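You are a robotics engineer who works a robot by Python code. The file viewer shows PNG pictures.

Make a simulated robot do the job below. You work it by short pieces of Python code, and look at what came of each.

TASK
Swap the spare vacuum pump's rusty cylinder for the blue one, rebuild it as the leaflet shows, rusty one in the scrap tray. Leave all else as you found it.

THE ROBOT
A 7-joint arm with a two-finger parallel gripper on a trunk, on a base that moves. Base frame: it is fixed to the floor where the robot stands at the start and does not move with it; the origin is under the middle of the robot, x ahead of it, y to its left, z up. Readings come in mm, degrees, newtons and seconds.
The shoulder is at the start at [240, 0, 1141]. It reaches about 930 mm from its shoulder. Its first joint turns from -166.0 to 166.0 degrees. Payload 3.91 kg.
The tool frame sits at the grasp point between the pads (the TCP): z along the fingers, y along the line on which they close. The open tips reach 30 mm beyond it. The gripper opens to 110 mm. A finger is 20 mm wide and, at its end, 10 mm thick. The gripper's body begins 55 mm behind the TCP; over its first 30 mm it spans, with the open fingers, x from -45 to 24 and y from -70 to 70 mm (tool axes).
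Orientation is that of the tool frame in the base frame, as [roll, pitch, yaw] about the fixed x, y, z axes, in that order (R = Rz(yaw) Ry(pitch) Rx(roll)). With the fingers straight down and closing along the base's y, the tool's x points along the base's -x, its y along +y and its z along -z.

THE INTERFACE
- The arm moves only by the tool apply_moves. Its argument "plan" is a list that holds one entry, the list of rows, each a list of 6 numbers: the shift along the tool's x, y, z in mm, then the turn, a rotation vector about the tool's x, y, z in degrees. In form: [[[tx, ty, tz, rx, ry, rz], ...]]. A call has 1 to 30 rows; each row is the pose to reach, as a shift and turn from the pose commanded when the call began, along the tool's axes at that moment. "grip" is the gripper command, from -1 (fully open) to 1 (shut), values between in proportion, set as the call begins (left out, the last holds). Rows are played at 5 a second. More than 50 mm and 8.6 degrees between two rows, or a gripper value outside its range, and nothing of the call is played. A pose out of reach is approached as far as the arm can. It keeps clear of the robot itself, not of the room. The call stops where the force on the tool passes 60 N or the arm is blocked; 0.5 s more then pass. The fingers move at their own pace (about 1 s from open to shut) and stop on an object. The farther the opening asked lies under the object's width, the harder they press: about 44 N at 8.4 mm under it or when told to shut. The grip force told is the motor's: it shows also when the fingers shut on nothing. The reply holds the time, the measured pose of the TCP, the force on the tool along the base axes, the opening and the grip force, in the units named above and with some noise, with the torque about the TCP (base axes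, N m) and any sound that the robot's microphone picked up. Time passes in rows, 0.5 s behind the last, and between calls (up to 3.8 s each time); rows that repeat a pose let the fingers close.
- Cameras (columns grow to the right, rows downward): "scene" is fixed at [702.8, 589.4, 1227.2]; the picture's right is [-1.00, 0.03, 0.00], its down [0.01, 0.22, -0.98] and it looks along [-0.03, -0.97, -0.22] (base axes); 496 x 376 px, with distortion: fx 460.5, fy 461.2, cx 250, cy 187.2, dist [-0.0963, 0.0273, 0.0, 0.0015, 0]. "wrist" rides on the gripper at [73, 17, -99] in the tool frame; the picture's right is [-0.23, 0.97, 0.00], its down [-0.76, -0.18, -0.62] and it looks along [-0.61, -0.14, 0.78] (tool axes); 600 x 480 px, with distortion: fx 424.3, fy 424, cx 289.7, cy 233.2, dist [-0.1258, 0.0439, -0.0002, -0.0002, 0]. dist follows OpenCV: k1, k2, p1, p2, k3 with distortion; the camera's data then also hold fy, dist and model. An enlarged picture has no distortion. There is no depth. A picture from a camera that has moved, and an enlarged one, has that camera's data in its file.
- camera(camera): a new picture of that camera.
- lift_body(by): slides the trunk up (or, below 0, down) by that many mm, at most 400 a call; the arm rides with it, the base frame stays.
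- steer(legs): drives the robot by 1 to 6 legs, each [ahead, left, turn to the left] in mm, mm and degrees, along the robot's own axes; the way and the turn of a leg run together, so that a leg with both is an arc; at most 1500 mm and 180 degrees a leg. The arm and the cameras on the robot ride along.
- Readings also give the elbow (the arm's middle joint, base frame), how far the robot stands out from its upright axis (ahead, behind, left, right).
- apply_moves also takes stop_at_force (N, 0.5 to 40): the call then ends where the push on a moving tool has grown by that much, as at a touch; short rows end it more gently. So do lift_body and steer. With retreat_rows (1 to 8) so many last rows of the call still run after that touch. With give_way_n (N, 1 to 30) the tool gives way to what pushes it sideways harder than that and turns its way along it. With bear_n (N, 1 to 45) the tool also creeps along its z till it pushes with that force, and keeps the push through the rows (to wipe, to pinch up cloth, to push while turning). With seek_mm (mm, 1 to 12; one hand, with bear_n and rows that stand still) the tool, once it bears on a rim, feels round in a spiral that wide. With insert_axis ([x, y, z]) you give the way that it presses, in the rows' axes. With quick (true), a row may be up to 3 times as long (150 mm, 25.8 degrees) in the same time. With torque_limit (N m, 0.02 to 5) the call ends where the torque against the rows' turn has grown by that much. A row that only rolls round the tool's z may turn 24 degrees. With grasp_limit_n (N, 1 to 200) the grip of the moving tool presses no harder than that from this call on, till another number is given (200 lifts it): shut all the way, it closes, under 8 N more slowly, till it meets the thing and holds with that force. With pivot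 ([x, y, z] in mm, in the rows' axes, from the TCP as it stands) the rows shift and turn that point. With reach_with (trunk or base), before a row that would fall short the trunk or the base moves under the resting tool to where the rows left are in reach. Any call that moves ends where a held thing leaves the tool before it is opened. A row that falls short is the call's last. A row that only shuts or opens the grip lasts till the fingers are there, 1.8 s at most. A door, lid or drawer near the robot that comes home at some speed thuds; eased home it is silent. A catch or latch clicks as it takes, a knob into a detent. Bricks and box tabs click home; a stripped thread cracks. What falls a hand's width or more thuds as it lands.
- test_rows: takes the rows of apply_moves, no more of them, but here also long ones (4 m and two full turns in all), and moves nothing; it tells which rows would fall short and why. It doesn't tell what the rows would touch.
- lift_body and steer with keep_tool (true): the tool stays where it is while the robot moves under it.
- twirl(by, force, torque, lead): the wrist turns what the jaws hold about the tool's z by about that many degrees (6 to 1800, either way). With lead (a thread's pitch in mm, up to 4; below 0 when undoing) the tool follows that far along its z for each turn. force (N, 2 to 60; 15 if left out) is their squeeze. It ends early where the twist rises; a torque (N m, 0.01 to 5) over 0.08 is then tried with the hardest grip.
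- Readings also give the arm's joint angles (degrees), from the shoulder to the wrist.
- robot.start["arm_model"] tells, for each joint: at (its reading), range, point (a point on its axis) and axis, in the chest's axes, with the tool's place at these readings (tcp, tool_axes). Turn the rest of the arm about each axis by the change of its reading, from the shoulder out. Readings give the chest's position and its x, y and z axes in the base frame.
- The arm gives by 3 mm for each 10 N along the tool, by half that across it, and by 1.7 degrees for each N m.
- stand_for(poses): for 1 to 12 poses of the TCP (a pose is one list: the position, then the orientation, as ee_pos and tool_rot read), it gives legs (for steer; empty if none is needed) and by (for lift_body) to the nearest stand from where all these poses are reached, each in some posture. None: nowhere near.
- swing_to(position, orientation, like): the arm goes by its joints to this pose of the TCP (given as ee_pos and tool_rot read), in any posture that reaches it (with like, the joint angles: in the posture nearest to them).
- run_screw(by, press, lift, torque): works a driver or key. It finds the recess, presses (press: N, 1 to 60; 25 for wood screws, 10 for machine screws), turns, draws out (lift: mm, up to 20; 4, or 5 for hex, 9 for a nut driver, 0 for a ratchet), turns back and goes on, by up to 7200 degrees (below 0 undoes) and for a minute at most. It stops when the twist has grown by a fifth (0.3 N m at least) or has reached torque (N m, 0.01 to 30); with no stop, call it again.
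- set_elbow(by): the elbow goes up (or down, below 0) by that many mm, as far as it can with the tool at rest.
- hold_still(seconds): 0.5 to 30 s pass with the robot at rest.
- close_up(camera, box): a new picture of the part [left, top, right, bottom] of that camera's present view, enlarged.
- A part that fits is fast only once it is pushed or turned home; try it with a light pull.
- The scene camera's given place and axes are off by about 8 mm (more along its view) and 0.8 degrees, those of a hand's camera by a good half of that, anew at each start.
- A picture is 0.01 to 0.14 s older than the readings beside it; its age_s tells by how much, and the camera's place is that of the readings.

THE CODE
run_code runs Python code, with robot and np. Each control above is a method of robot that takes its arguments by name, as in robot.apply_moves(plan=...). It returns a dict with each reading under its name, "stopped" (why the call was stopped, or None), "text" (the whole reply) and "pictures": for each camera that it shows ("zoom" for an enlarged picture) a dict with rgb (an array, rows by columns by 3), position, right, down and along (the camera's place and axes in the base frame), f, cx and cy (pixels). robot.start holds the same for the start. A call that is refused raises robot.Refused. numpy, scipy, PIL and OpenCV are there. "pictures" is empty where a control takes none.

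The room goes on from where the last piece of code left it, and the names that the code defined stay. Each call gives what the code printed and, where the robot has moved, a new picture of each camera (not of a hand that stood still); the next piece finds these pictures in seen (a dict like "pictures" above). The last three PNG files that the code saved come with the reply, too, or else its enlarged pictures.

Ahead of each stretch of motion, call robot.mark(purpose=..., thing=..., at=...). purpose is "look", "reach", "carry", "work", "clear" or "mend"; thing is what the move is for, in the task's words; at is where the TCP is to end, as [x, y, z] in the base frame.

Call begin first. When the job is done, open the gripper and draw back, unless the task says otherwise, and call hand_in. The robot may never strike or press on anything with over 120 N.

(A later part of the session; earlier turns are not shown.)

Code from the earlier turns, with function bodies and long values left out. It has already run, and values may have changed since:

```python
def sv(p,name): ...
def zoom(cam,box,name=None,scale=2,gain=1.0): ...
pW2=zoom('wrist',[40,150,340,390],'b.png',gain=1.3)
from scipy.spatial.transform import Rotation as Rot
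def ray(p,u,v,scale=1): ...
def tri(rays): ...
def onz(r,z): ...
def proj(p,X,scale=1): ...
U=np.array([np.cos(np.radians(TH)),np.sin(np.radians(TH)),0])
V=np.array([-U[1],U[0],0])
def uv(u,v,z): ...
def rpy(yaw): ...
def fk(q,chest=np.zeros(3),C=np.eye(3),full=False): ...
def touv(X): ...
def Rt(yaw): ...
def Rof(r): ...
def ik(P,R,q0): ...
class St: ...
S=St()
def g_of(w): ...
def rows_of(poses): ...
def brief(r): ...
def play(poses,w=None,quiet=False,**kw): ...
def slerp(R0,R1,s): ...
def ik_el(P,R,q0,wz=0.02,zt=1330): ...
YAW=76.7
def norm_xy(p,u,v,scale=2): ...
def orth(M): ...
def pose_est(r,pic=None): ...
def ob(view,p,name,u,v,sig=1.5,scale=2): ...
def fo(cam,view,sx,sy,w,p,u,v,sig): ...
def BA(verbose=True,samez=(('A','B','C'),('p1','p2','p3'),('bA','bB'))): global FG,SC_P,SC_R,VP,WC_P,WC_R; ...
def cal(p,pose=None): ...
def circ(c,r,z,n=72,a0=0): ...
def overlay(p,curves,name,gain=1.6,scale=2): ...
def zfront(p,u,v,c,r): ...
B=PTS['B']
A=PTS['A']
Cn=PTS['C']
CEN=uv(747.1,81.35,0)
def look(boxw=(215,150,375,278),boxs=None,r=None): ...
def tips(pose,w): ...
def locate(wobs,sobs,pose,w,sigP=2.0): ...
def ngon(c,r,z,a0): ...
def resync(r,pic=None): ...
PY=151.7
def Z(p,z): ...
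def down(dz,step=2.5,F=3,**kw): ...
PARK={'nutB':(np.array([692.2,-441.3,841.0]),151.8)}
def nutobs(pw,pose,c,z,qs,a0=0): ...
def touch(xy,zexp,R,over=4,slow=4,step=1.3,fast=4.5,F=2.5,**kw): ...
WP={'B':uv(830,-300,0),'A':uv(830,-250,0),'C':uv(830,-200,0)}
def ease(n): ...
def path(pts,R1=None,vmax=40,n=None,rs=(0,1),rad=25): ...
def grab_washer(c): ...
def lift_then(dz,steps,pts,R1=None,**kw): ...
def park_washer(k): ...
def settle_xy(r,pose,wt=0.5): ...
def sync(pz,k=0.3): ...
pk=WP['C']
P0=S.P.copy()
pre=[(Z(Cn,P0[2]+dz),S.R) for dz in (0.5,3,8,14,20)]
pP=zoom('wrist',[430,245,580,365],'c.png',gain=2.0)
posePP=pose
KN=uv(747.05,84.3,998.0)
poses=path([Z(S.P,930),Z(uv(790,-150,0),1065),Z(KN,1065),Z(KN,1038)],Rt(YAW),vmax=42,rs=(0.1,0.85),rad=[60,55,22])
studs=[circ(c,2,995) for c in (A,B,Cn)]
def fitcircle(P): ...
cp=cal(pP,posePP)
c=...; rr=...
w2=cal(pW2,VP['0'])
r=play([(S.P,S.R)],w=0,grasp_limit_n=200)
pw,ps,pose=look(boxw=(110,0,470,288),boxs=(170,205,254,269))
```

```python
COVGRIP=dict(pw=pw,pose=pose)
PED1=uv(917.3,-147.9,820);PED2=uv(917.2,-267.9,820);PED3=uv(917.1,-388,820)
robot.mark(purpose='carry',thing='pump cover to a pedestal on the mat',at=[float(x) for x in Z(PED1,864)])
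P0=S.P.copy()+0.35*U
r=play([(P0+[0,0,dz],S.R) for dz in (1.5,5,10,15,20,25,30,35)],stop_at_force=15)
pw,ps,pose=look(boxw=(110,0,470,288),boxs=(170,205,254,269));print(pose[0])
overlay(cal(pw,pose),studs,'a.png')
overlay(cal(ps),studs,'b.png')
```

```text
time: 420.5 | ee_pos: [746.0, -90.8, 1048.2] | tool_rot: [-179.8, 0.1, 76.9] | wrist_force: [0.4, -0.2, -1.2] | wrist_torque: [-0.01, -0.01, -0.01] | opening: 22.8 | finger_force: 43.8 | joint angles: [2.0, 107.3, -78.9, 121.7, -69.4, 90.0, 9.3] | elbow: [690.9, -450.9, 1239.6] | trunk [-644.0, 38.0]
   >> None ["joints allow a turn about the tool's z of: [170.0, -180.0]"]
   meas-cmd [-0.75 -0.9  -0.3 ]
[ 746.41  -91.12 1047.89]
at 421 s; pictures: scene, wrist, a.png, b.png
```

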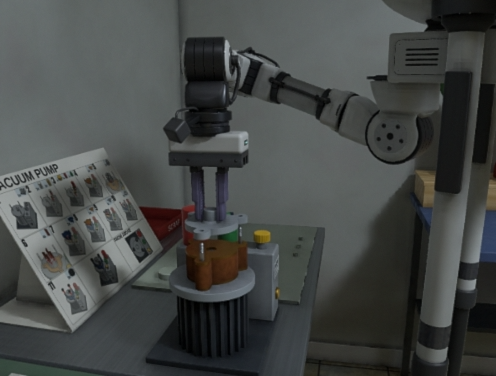

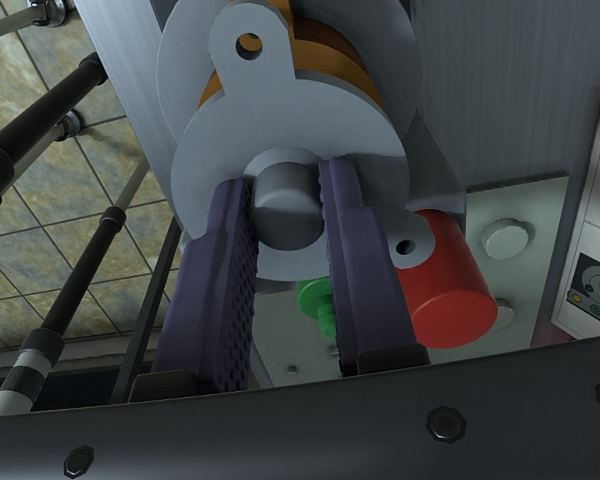

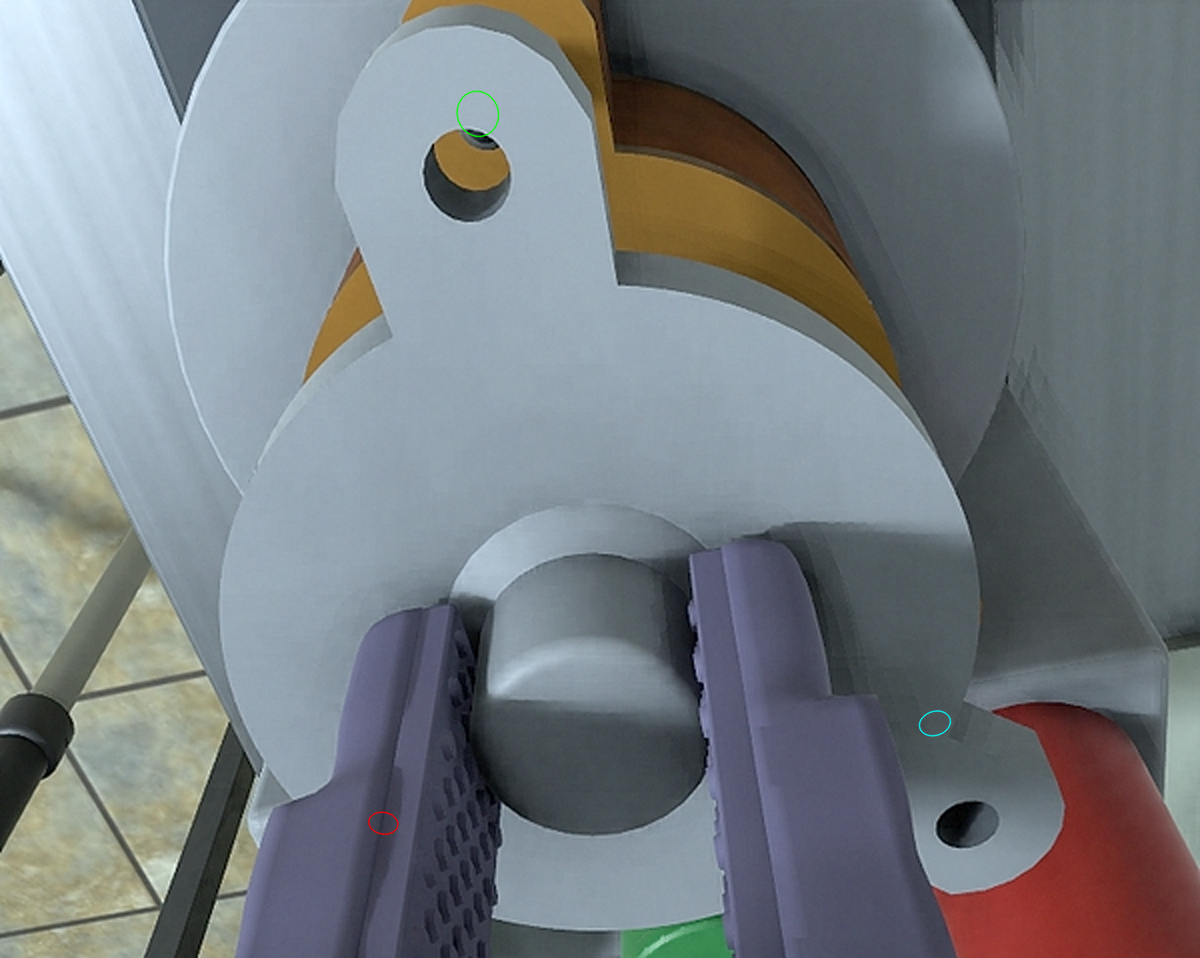

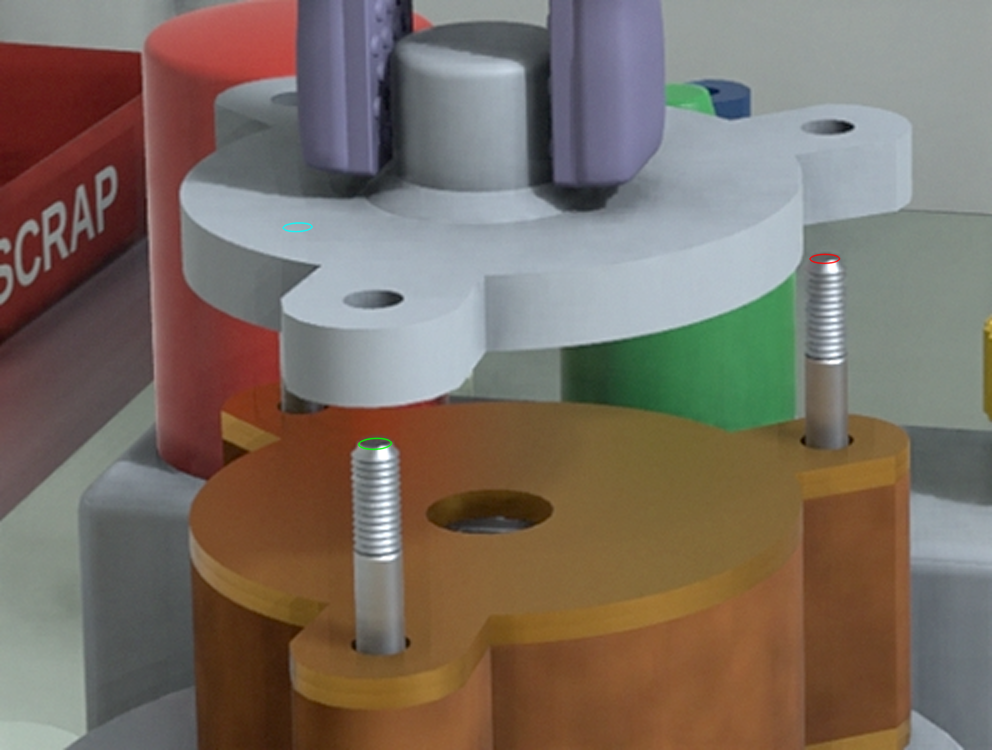

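```python
COVGRIP.update(pw2=pw,pose2=pose,ps2=ps)
S.P=0.5*(S.P+pose[0])
pk=PED1+3*V
poses=path([Z(S.P,1078),Z(uv(905,-125,0),1078),Z(pk,960),Z(pk,874)],Rt(YAW),vmax=40,rad=[25,55,50])
r=play(poses)
if not r['stopped']: r=touch(pk,864.4,Rt(YAW),slow=3,F=3)
pw,ps,pose=look(boxw=(110,0,470,288),boxs=(135,225,217,287));print(pose[0])
overlay(cal(pw,pose),[circ(PED1,22,820)],'a.png',gain=2)
overlay(cal(ps),[circ(PED1,22,820)],'b.png')
```

```text
time: 424.1 | ee_pos: [860.2, -351.9, 874.0] | tool_rot: [-179.8, 0.1, 76.9] | wrist_force: [1.1, 0.4, -1.5] | wrist_torque: [0.0, 0.01, 0.01] | opening: 22.8 | finger_force: 43.9 | joint angles: [29.5, 90.1, -97.3, 109.4, -92.2, 83.2, -32.0] | elbow: [581.2, -580.6, 1125.8] | trunk [-644.0, 38.0]
   >> None ["joints allow a turn about the tool's z of: [200.0, -140.0]"]
   meas-cmd [0.84 0.14 0.  ]
time: 425.8 | ee_pos: [858.8, -352.1, 866.3] | tool_rot: [-179.8, 0.1, 76.9] | wrist_force: [-1.1, 0.9, -2.4] | wrist_torque: [-0.02, 0.07, -0.04] | opening: 22.8 | finger_force: 43.7 | joint angles: [29.4, 89.6, -98.2, 109.3, -93.0, 82.6, -31.9] | elbow: [584.6, -579.0, 1121.2] | trunk [-643.0, 39.0]
   >> stopped in row 6: the force on the tool changed by as much as was asked; the commanded pose now lies on the row's line, as far along as the tool got ["joints allow a turn about the tool's z of: [200.0, -140.0]", "stopped in row 6: the force on the tool changed by as much as was asked; the commanded pose now lies on the row's line, as far along as the tool got"]
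   meas-cmd [-0.56 -0.06  6.7 ]
[ 859.06 -351.82  865.44]
at 426 s; pictures: scene, wrist, a.png, b.png
```

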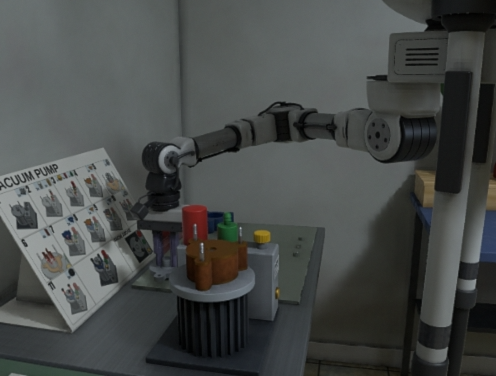

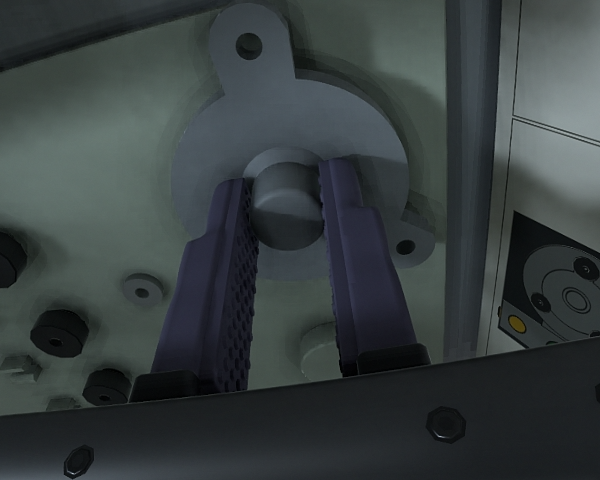

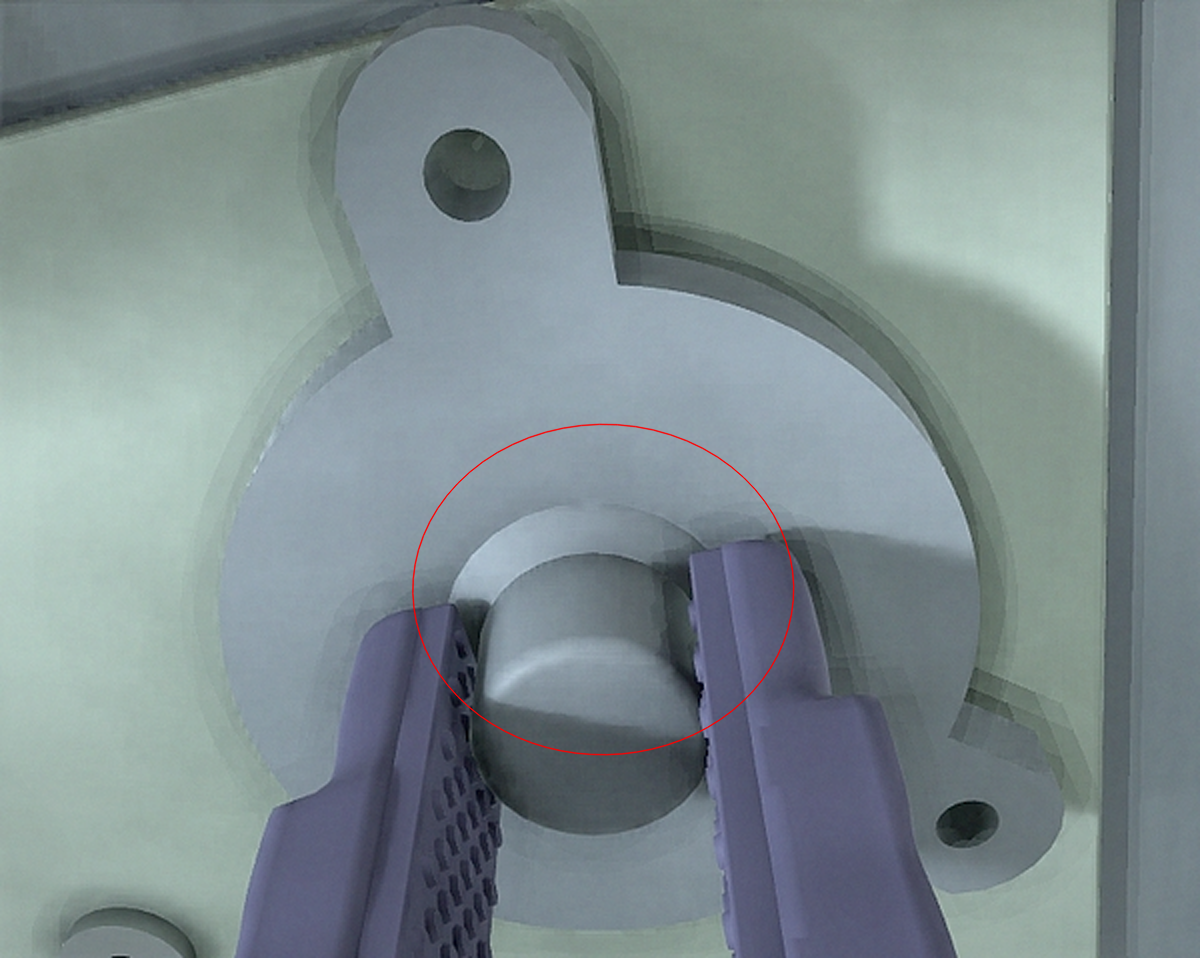

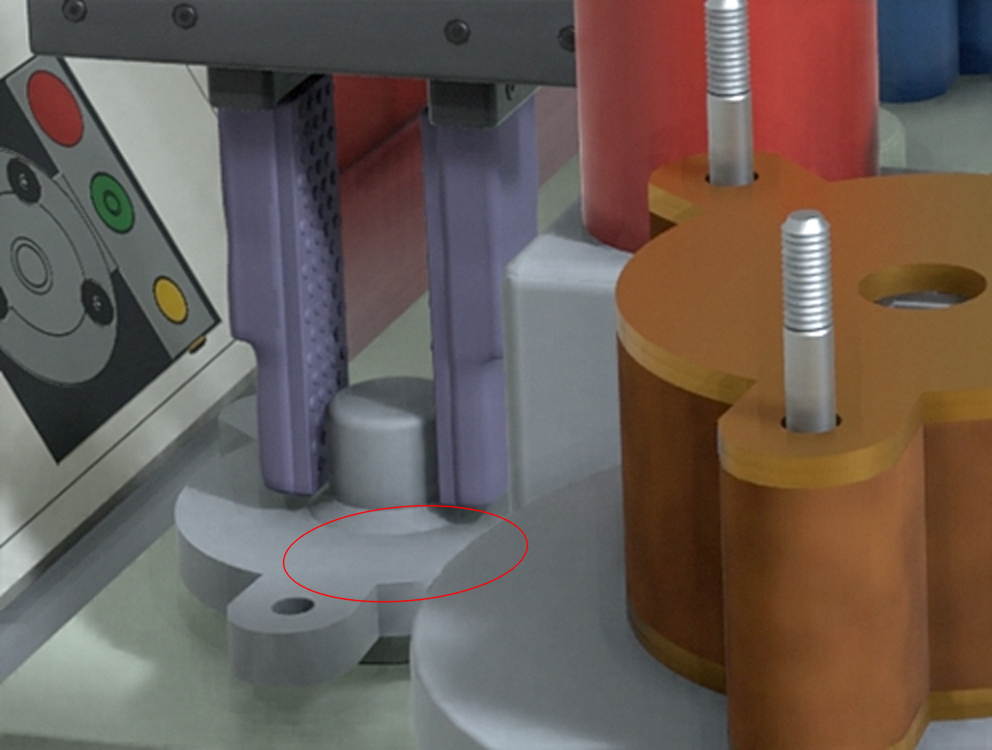

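```python
settle_xy(r,pose)
PARK['cover']=(pose[0].copy(),76.9)
robot.mark(purpose='clear',thing='pump cover',at=[float(x) for x in Z(S.P,900)])
r=play([(S.P-[0,0,0.4],S.R),(S.P-[0,0,0.4],S.R),(S.P-[0,0,0.4],S.R)],w=45,quiet=True)
pw,ps,pose=look(boxw=(110,0,470,288));overlay(cal(pw,pose),[],'c.png',gain=2);COVPARK=dict(pw=pw,pose=pose)
robot.mark(purpose='reach',thing='upper gasket',at=[float(x) for x in Z(CEN,995.5)])
poses=path([Z(S.P,1060),Z(CEN,1060),Z(CEN,1008)],Rt(YAW),vmax=40,rad=[70,28])
print(len(poses));r=play(poses,w=94)
pw,ps,pose=look(boxw=(60,0,520,368),boxs=(160,205,262,282));print(pose[0])
overlay(cal(pw,pose),studs+[circ(CEN,41,968.4)]+tips(pose,r['opening']),'a.png')
overlay(cal(ps),studs+[circ(CEN,41,968.4),circ(CEN,41,964.6)]+tips(pose,r['opening']),'b.png')
```

```text
16
time: 430.1 | ee_pos: [744.7, -93.0, 1007.7] | tool_rot: [180.0, 0.1, 76.8] | wrist_force: [0.0, 0.3, -0.4] | wrist_torque: [-0.04, 0.01, -0.01] | opening: 93.7 | finger_force: 0.1 | joint angles: [2.4, 108.0, -85.3, 124.1, -72.6, 83.8, 9.4] | elbow: [688.7, -446.9, 1243.8] | trunk [-643.0, 39.0]
   >> None ["joints allow a turn about the tool's z of: [160.0, -180.0]"]
   meas-cmd [-1.08 -0.3  -0.3 ]
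[ 745.72  -93.23 1006.86]
at 430 s; pictures: scene, wrist, c.png, a.png, b.png
```

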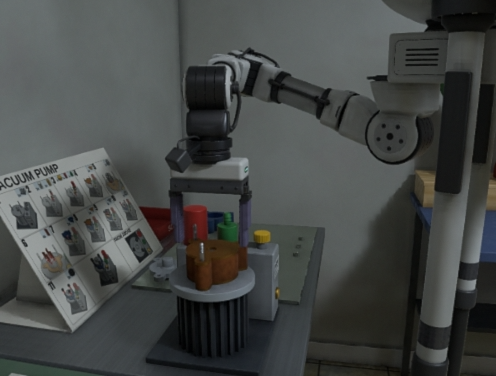

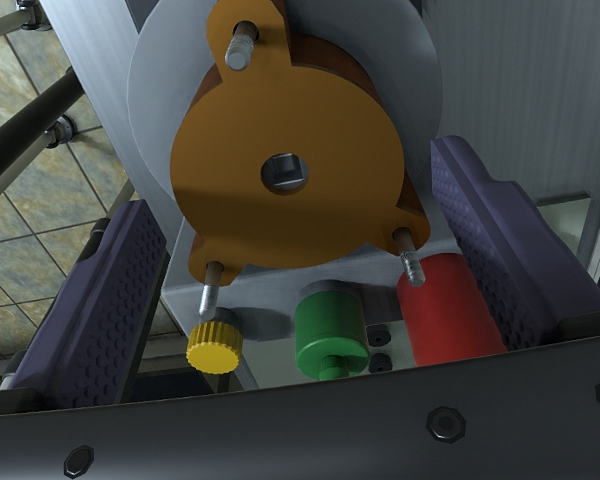

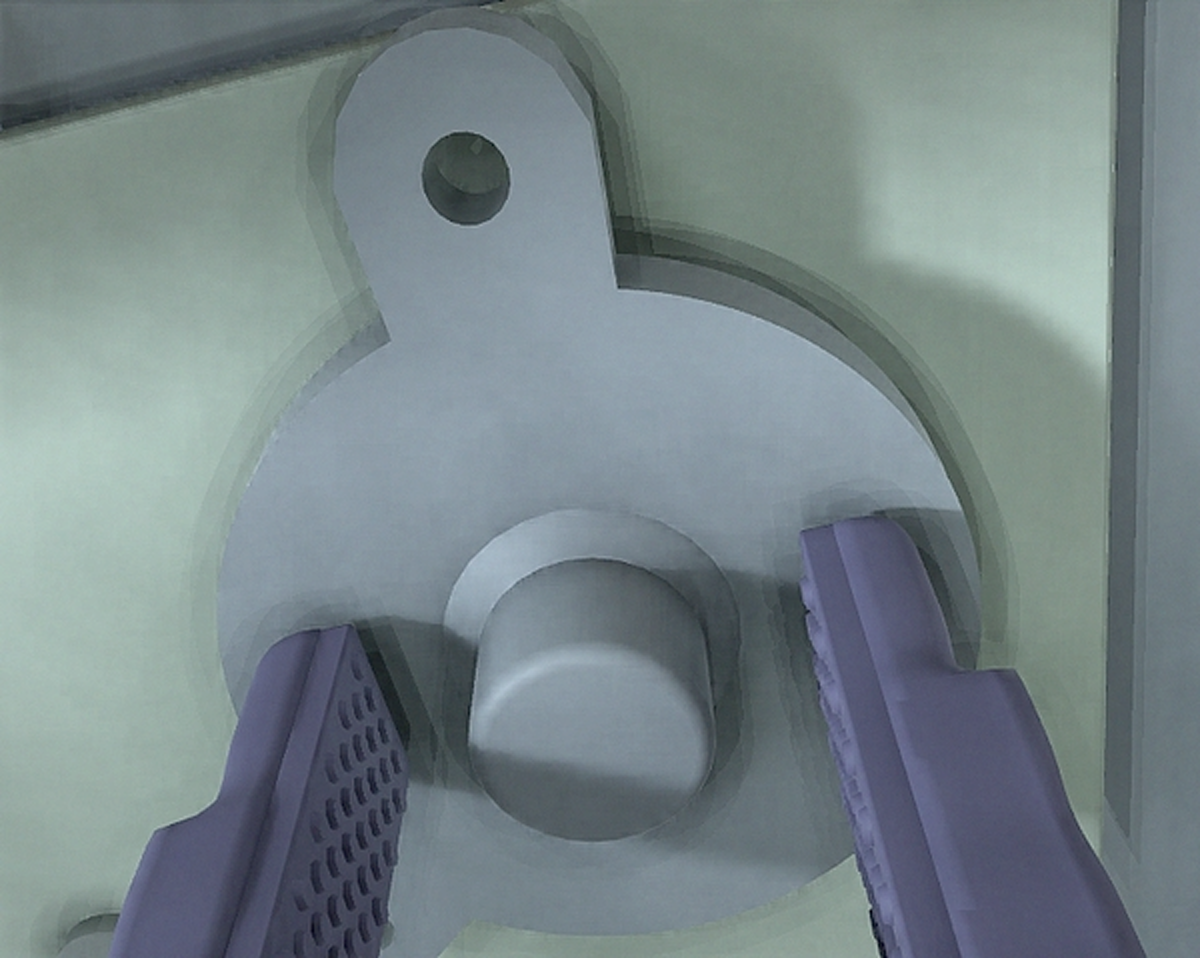

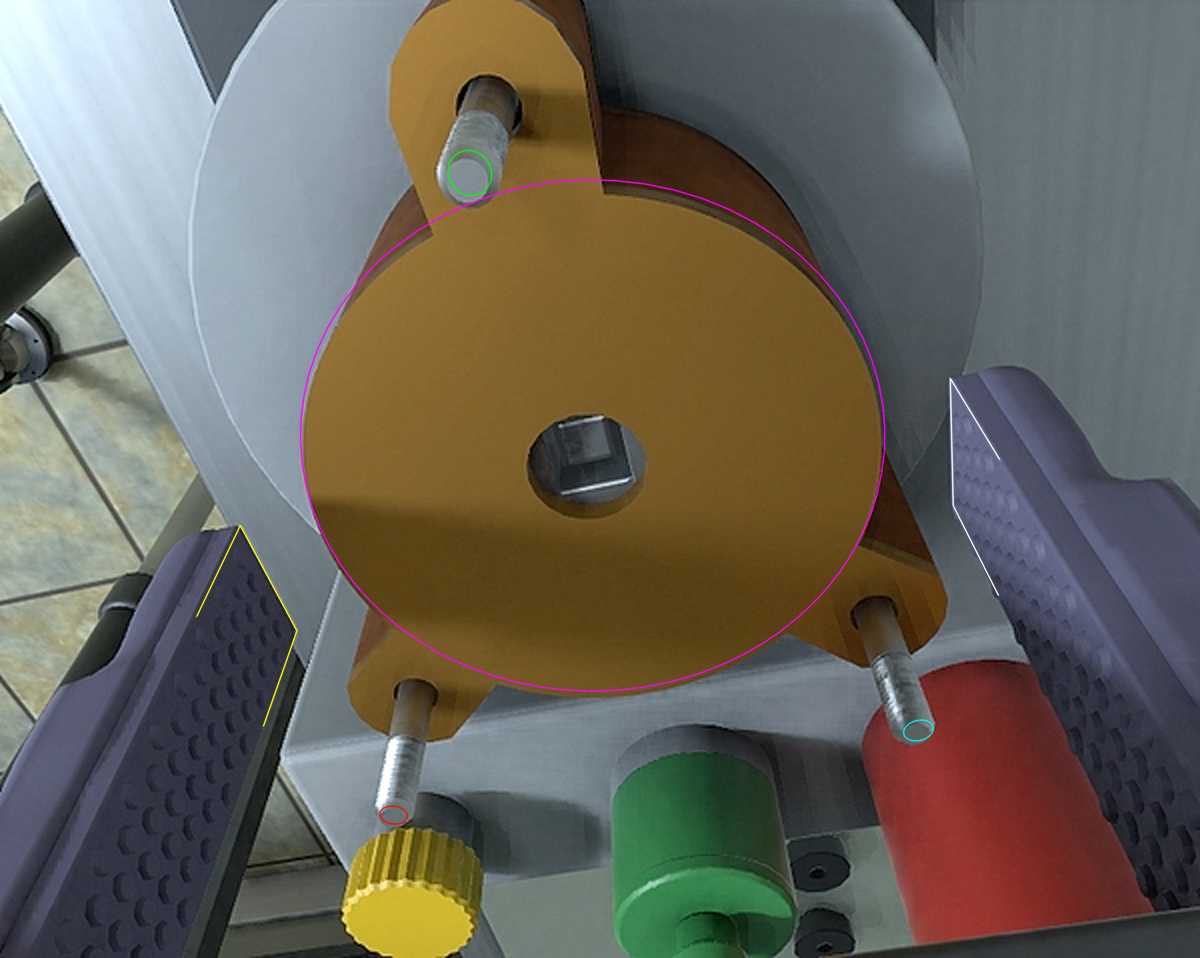

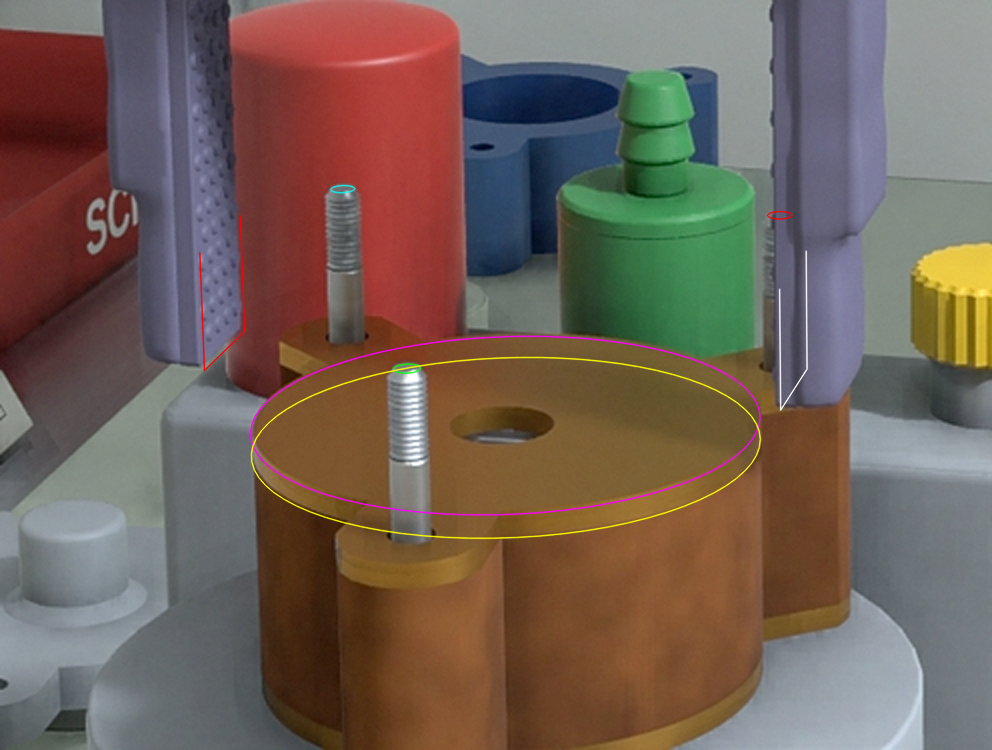

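```python
pz=locate([(pw,468,178,Z(B,995)),(pw,392,816,Z(A,995)),(pw,915,733,Z(Cn,995))],[(ps,200,366,1,1),(ps,777,406,1,-1)],pose,93.8)
print(pz[0],pz[0]-S.P,Rot.from_matrix(pz[1]).as_euler('xyz',degrees=True))
cw=cal(pw,pz)
c,rr=fitcircle([onz(ray(cw,*q,2),968.4) for q in [(305,445),(882,445),(604,195),(432,236),(859,544),(790,634),(494,688),(590,699)]]);print('body',touv([*c,0]),rr)
print('hole',touv(onz(ray(cw,587,467,2),968.4)))
sync(pz)
CEN=uv(747.1,80.5,0)
r=play(path([Z(CEN,995.7)],Rt(YAW),vmax=5),w=90)
pw,ps,pose=look(boxw=(60,0,520,368),boxs=(170,215,262,285));print(pose[0])
ref=(Z(CEN,995.5),pose[1])
overlay(cal(pw,ref),studs+[circ(CEN,41,968.4)],'a.png')
overlay(cal(ps),studs+tips(ref,r['opening']),'b.png')
```

```text
resid [ 0.02  0.23  0.22 -0.49 -0.31 -0.83 -0.1   0.53  0.04  0.31]
[ 746.25  -92.7  1007.51] [ 0.48  0.   -0.49] [179.95   0.08  76.83]
body [746.9   79.58   0.  ] 41.33994392173442
hole [747.07  83.76 968.4 ]
time: 431.8 | ee_pos: [744.3, -93.0, 995.1] | tool_rot: [180.0, 0.0, 76.8] | wrist_force: [0.2, -0.4, -0.2] | wrist_torque: [-0.03, -0.01, -0.01] | opening: 89.7 | finger_force: 0.0 | joint angles: [2.2, 107.2, -86.9, 124.7, -74.1, 82.8, 10.0] | elbow: [691.9, -448.6, 1237.0] | trunk [-643.0, 39.0]
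   >> None ["joints allow a turn about the tool's z of: [160.0, -180.0]"]
   meas-cmd [-1.28  0.53 -0.6 ]
[744.64 -92.74 994.25]
at 432 s; pictures: scene, wrist, a.png, b.png
```

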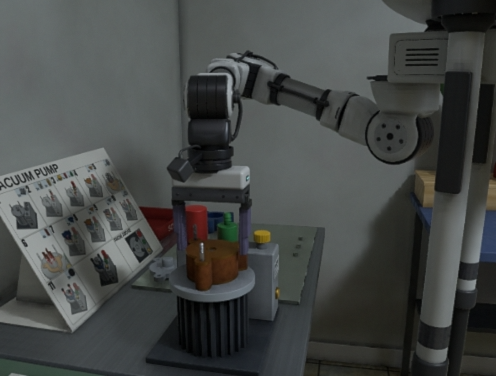

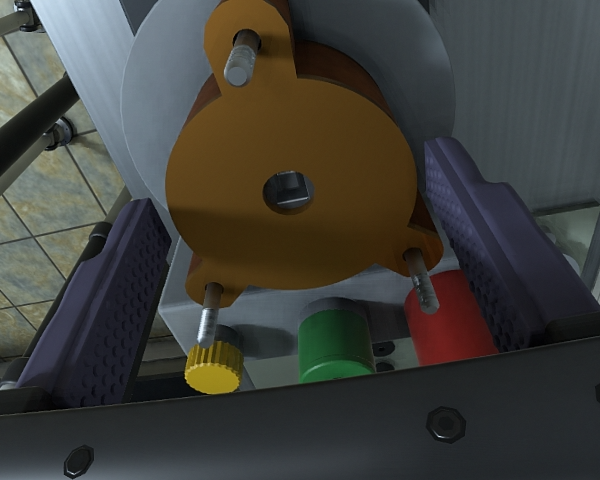

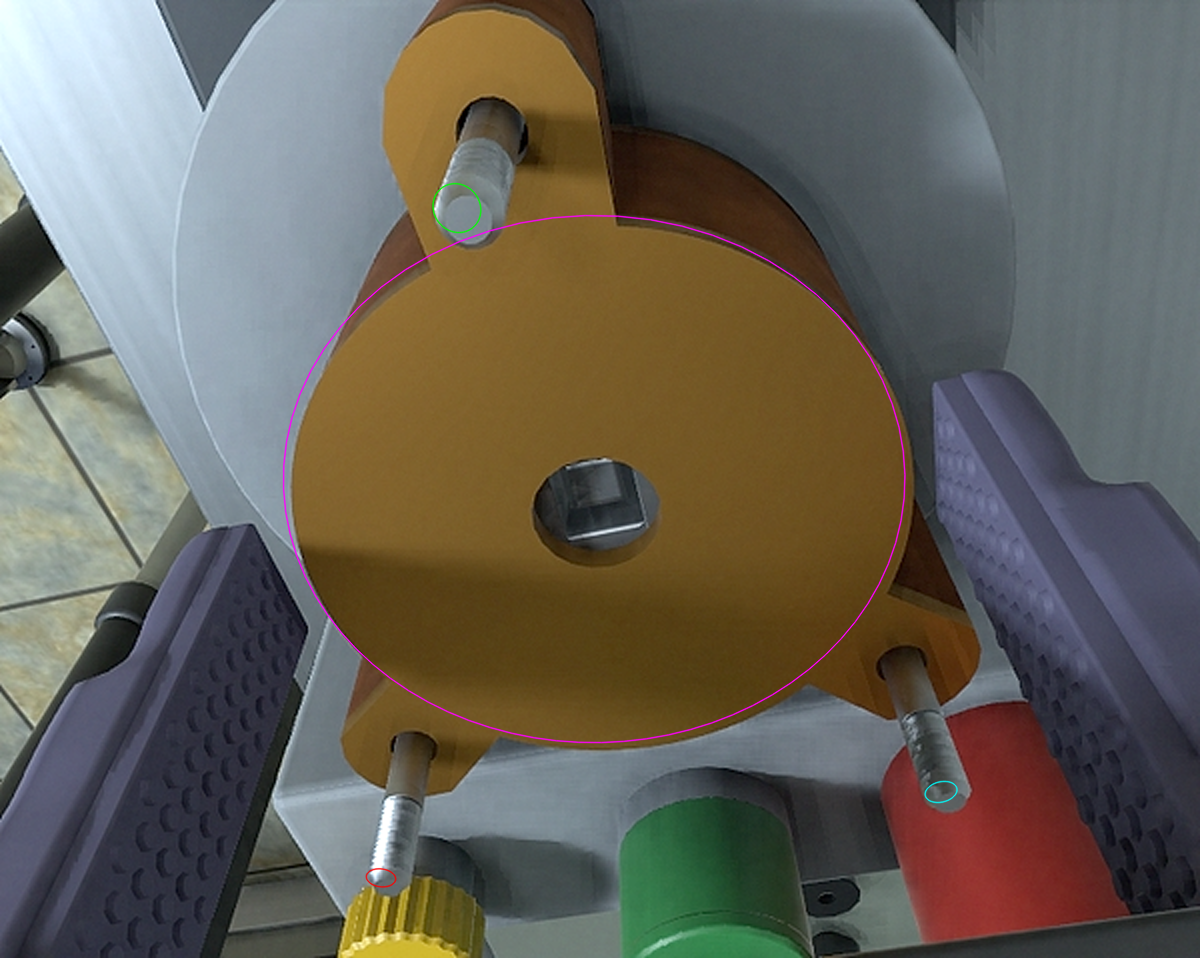

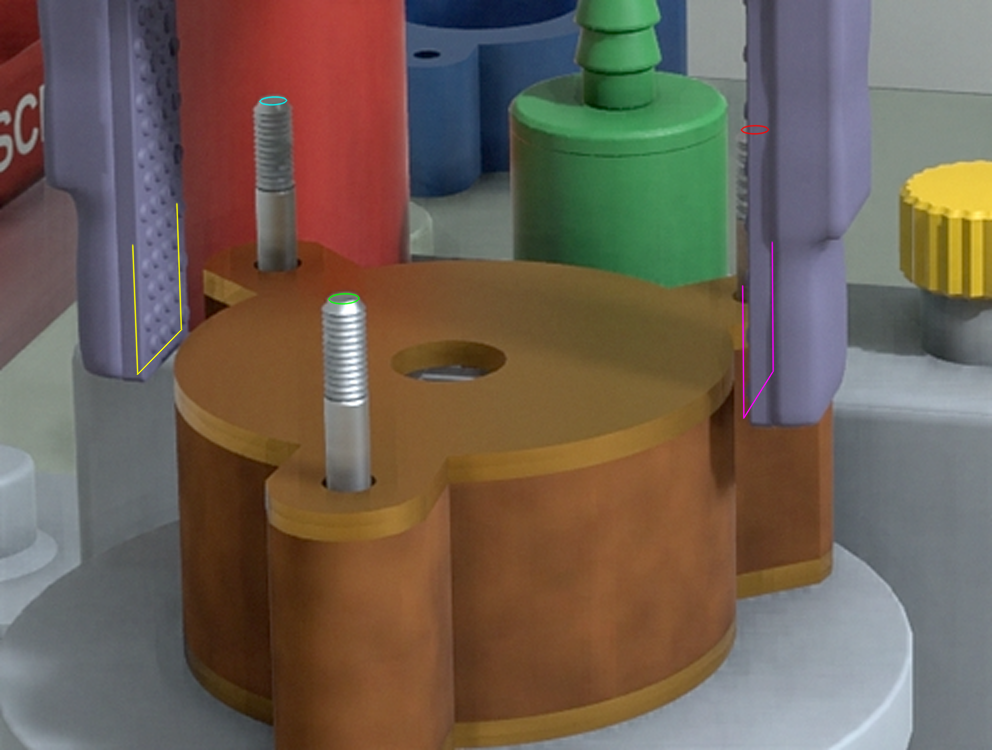

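```python
pz=locate([(pw,467,215,Z(B,995)),(pw,388,886,Z(A,995)),(pw,949,800,Z(Cn,995))],[(ps,146,381,1,1),(ps,752,425,1,-1)],pose,89.9)
print(pz[0],touv(pz[0]),pz[0]-S.P,Rot.from_matrix(pz[1]).as_euler('xyz',degrees=True))
S.P=pz[0].copy()
CEN=uv(747.0,80.2,0)
r=play([(Z(CEN,995.4),S.R)]*2,w=86.5)
pw,ps,pose=look(boxw=(60,0,520,368),boxs=(170,215,262,285));print(pose[0])
ref=(Z(CEN,995.5),pose[1])
overlay(cal(pw,ref),studs+[circ(CEN,41,968.4)],'a.png')
overlay(cal(ps),studs+tips(ref,r['opening']),'b.png')
```

```text
resid [ 0.66 -0.51 -0.04 -0.58  0.93 -0.48 -1.4   0.43 -0.43  0.36]
[744.59 -92.92 994.42] [746.    80.87 994.42] [-0.99  0.61 -1.28] [179.96   0.04  76.8 ]
time: 432.5 | ee_pos: [745.7, -94.3, 996.2] | tool_rot: [180.0, 0.0, 76.8] | wrist_force: [-0.1, -0.2, 0.4] | wrist_torque: [0.01, 0.0, -0.07] | opening: 86.5 | finger_force: 0.0 | joint angles: [2.4, 107.3, -86.7, 124.6, -73.9, 82.9, 9.7] | elbow: [691.5, -450.7, 1237.5] | trunk [-643.0, 39.0]
   >> None ["joints allow a turn about the tool's z of: [160.0, -180.0]"]
   meas-cmd [ 0.29 -0.5   0.8 ]
[745.79 -94.54 996.  ]
at 433 s; pictures: scene, wrist, a.png, b.png
```

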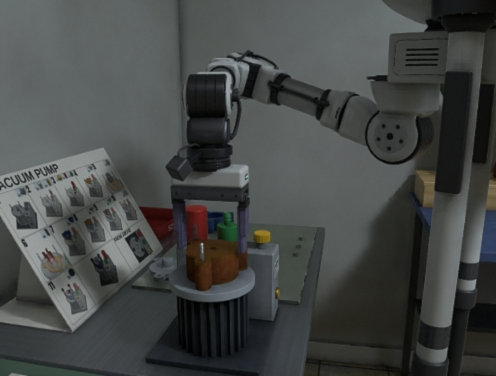

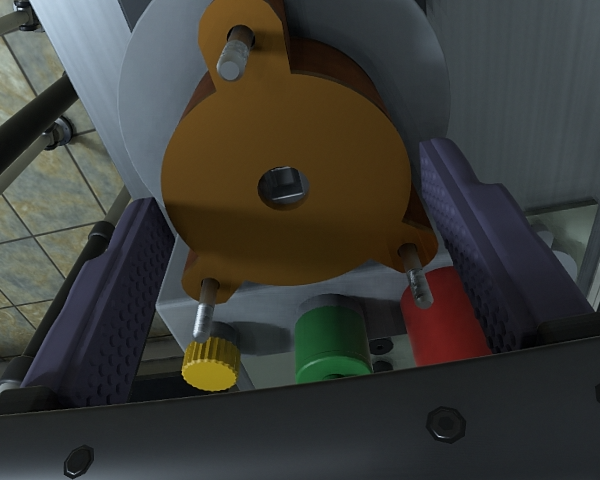

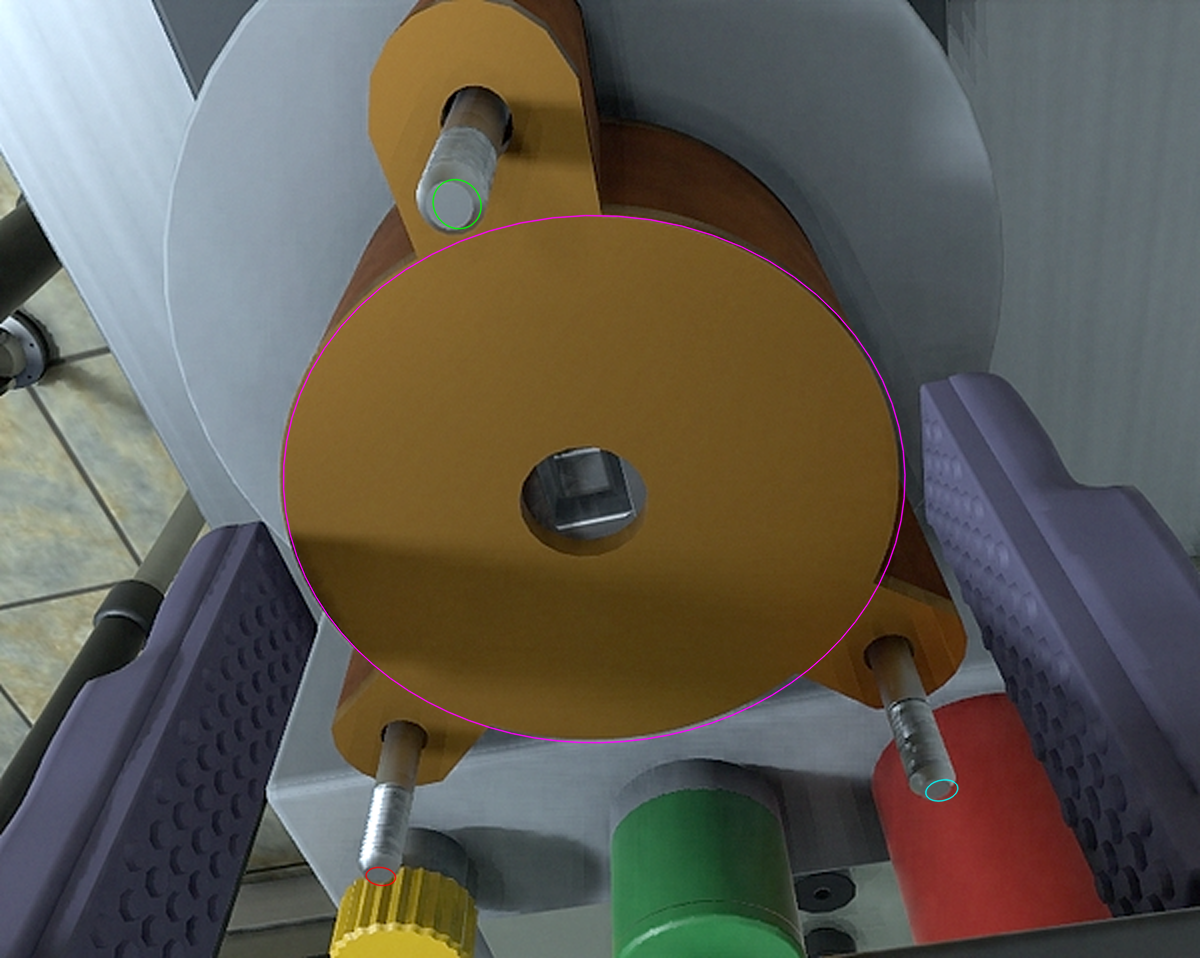

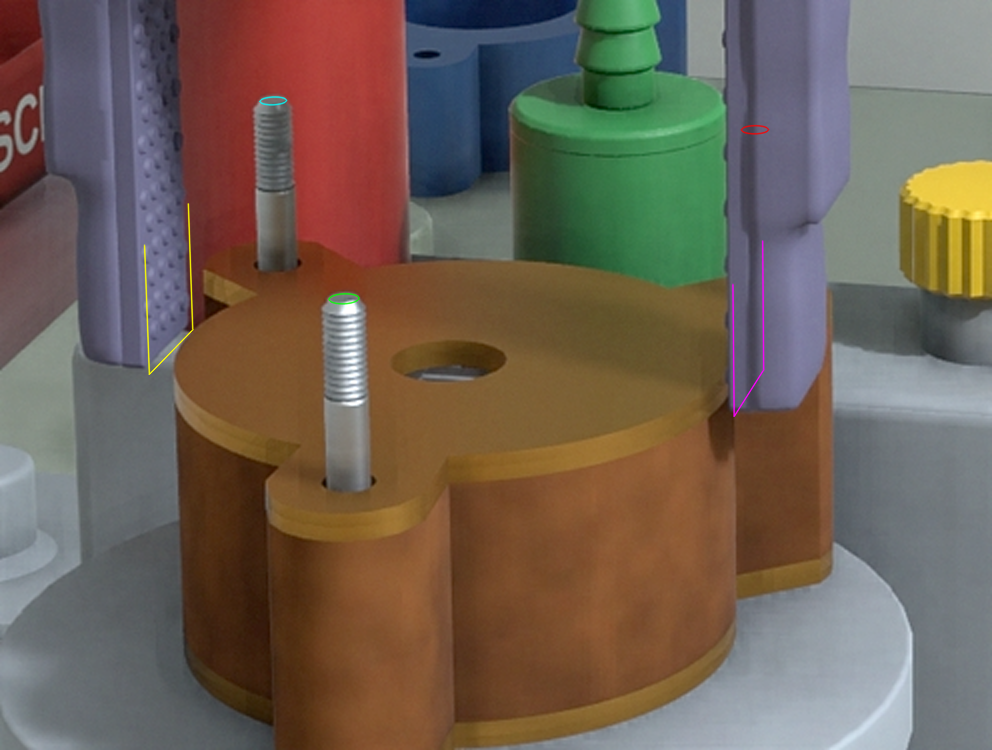

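```python
S.P=uv(747.5,79.8,996.4)
r=play([(uv(747.2,80.0,995.85),S.R)]*4,w=0,grasp_limit_n=18)
pw,ps,pose=look(boxw=(60,0,520,368),boxs=(170,215,262,285));print(pose[0])
ref=(Z(CEN,995.5),pose[1])
overlay(cal(pw,ref),studs+[circ(CEN,41,968.4)],'a.png')
overlay(cal(ps),studs+tips(ref,r['opening']),'b.png')
```

```text
time: 434.5 | ee_pos: [745.3, -94.2, 996.2] | tool_rot: [179.9, 0.0, 76.8] | wrist_force: [-1.2, 0.3, -0.9] | wrist_torque: [-0.03, -0.05, 0.01] | opening: 78.4 | finger_force: 15.2 | joint angles: [2.4, 107.3, -86.7, 124.7, -74.0, 82.9, 9.8] | elbow: [691.3, -448.3, 1238.7] | trunk [-643.0, 39.0]
   >> None ['mean force: [-0.94, 0.14, -0.11]', "joints allow a turn about the tool's z of: [160.0, -180.0]"]
   meas-cmd [-0.26 -0.16  0.35]
[745.42 -94.46 995.99]
at 435 s; pictures: scene, wrist, a.png, b.png
```

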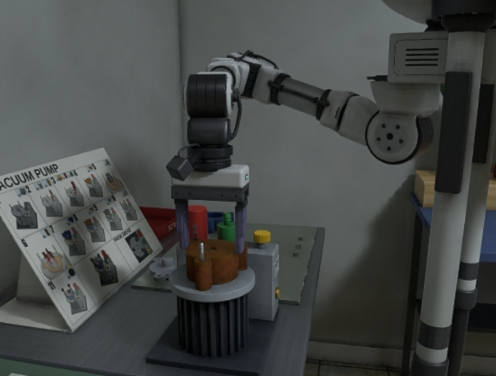

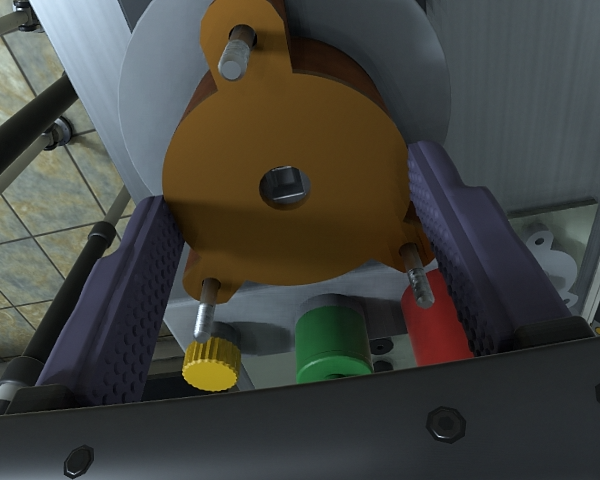

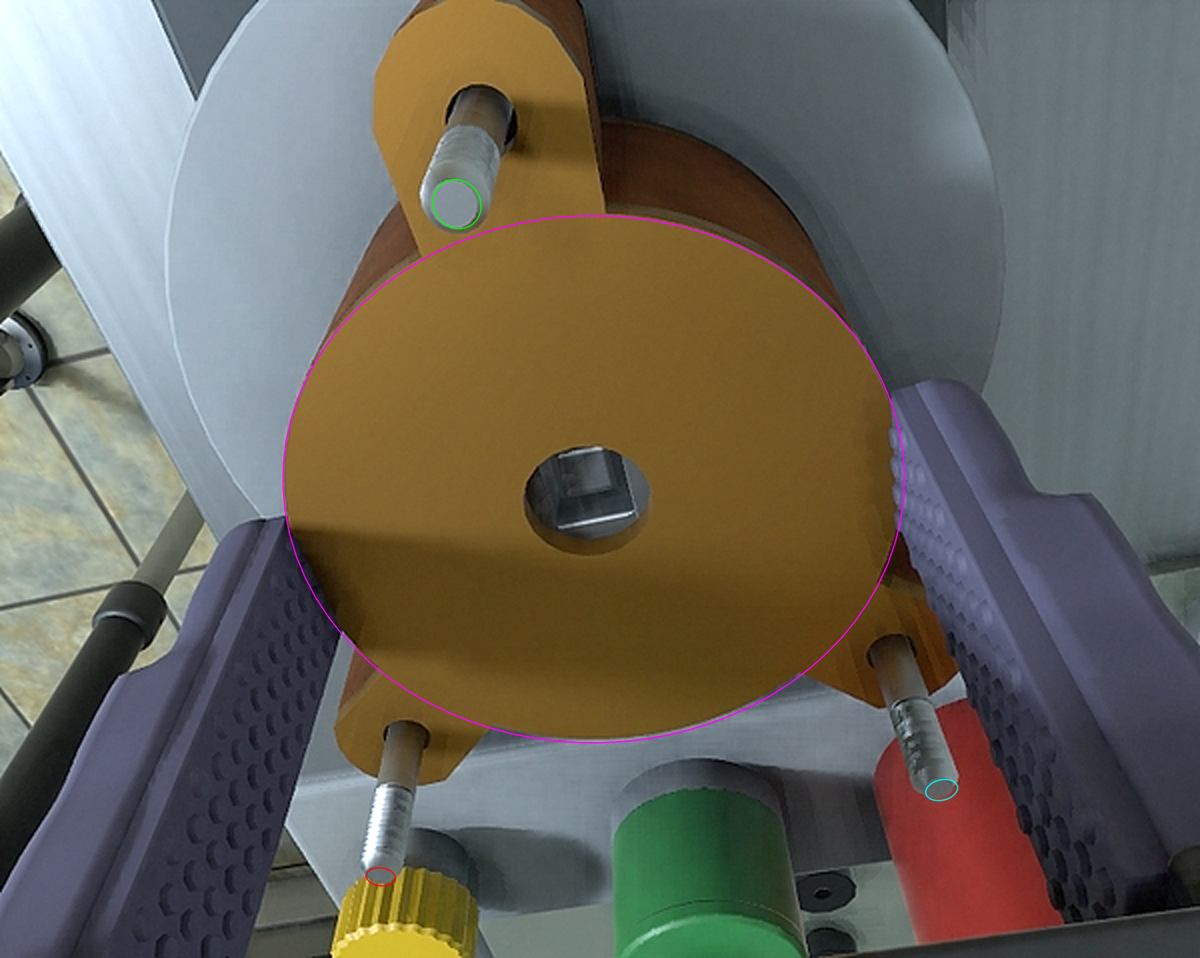

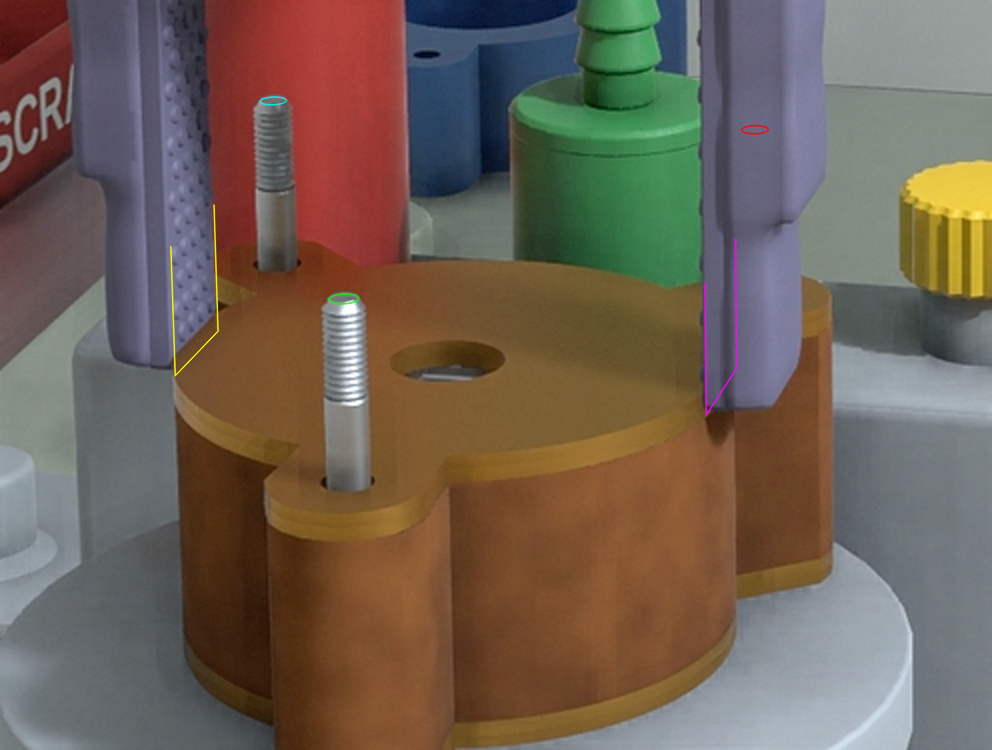

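```python
zoom('wrist',[365,135,465,215],'a.png',gain=2.0)
zoom('wrist',[120,175,220,255],'b.png',gain=2.5)
zoom('scene',[170,215,252,277],'c.png',gain=1.8,scale=3)
```

```text
at 435 s; pictures: a.png, b.png, c.png
```

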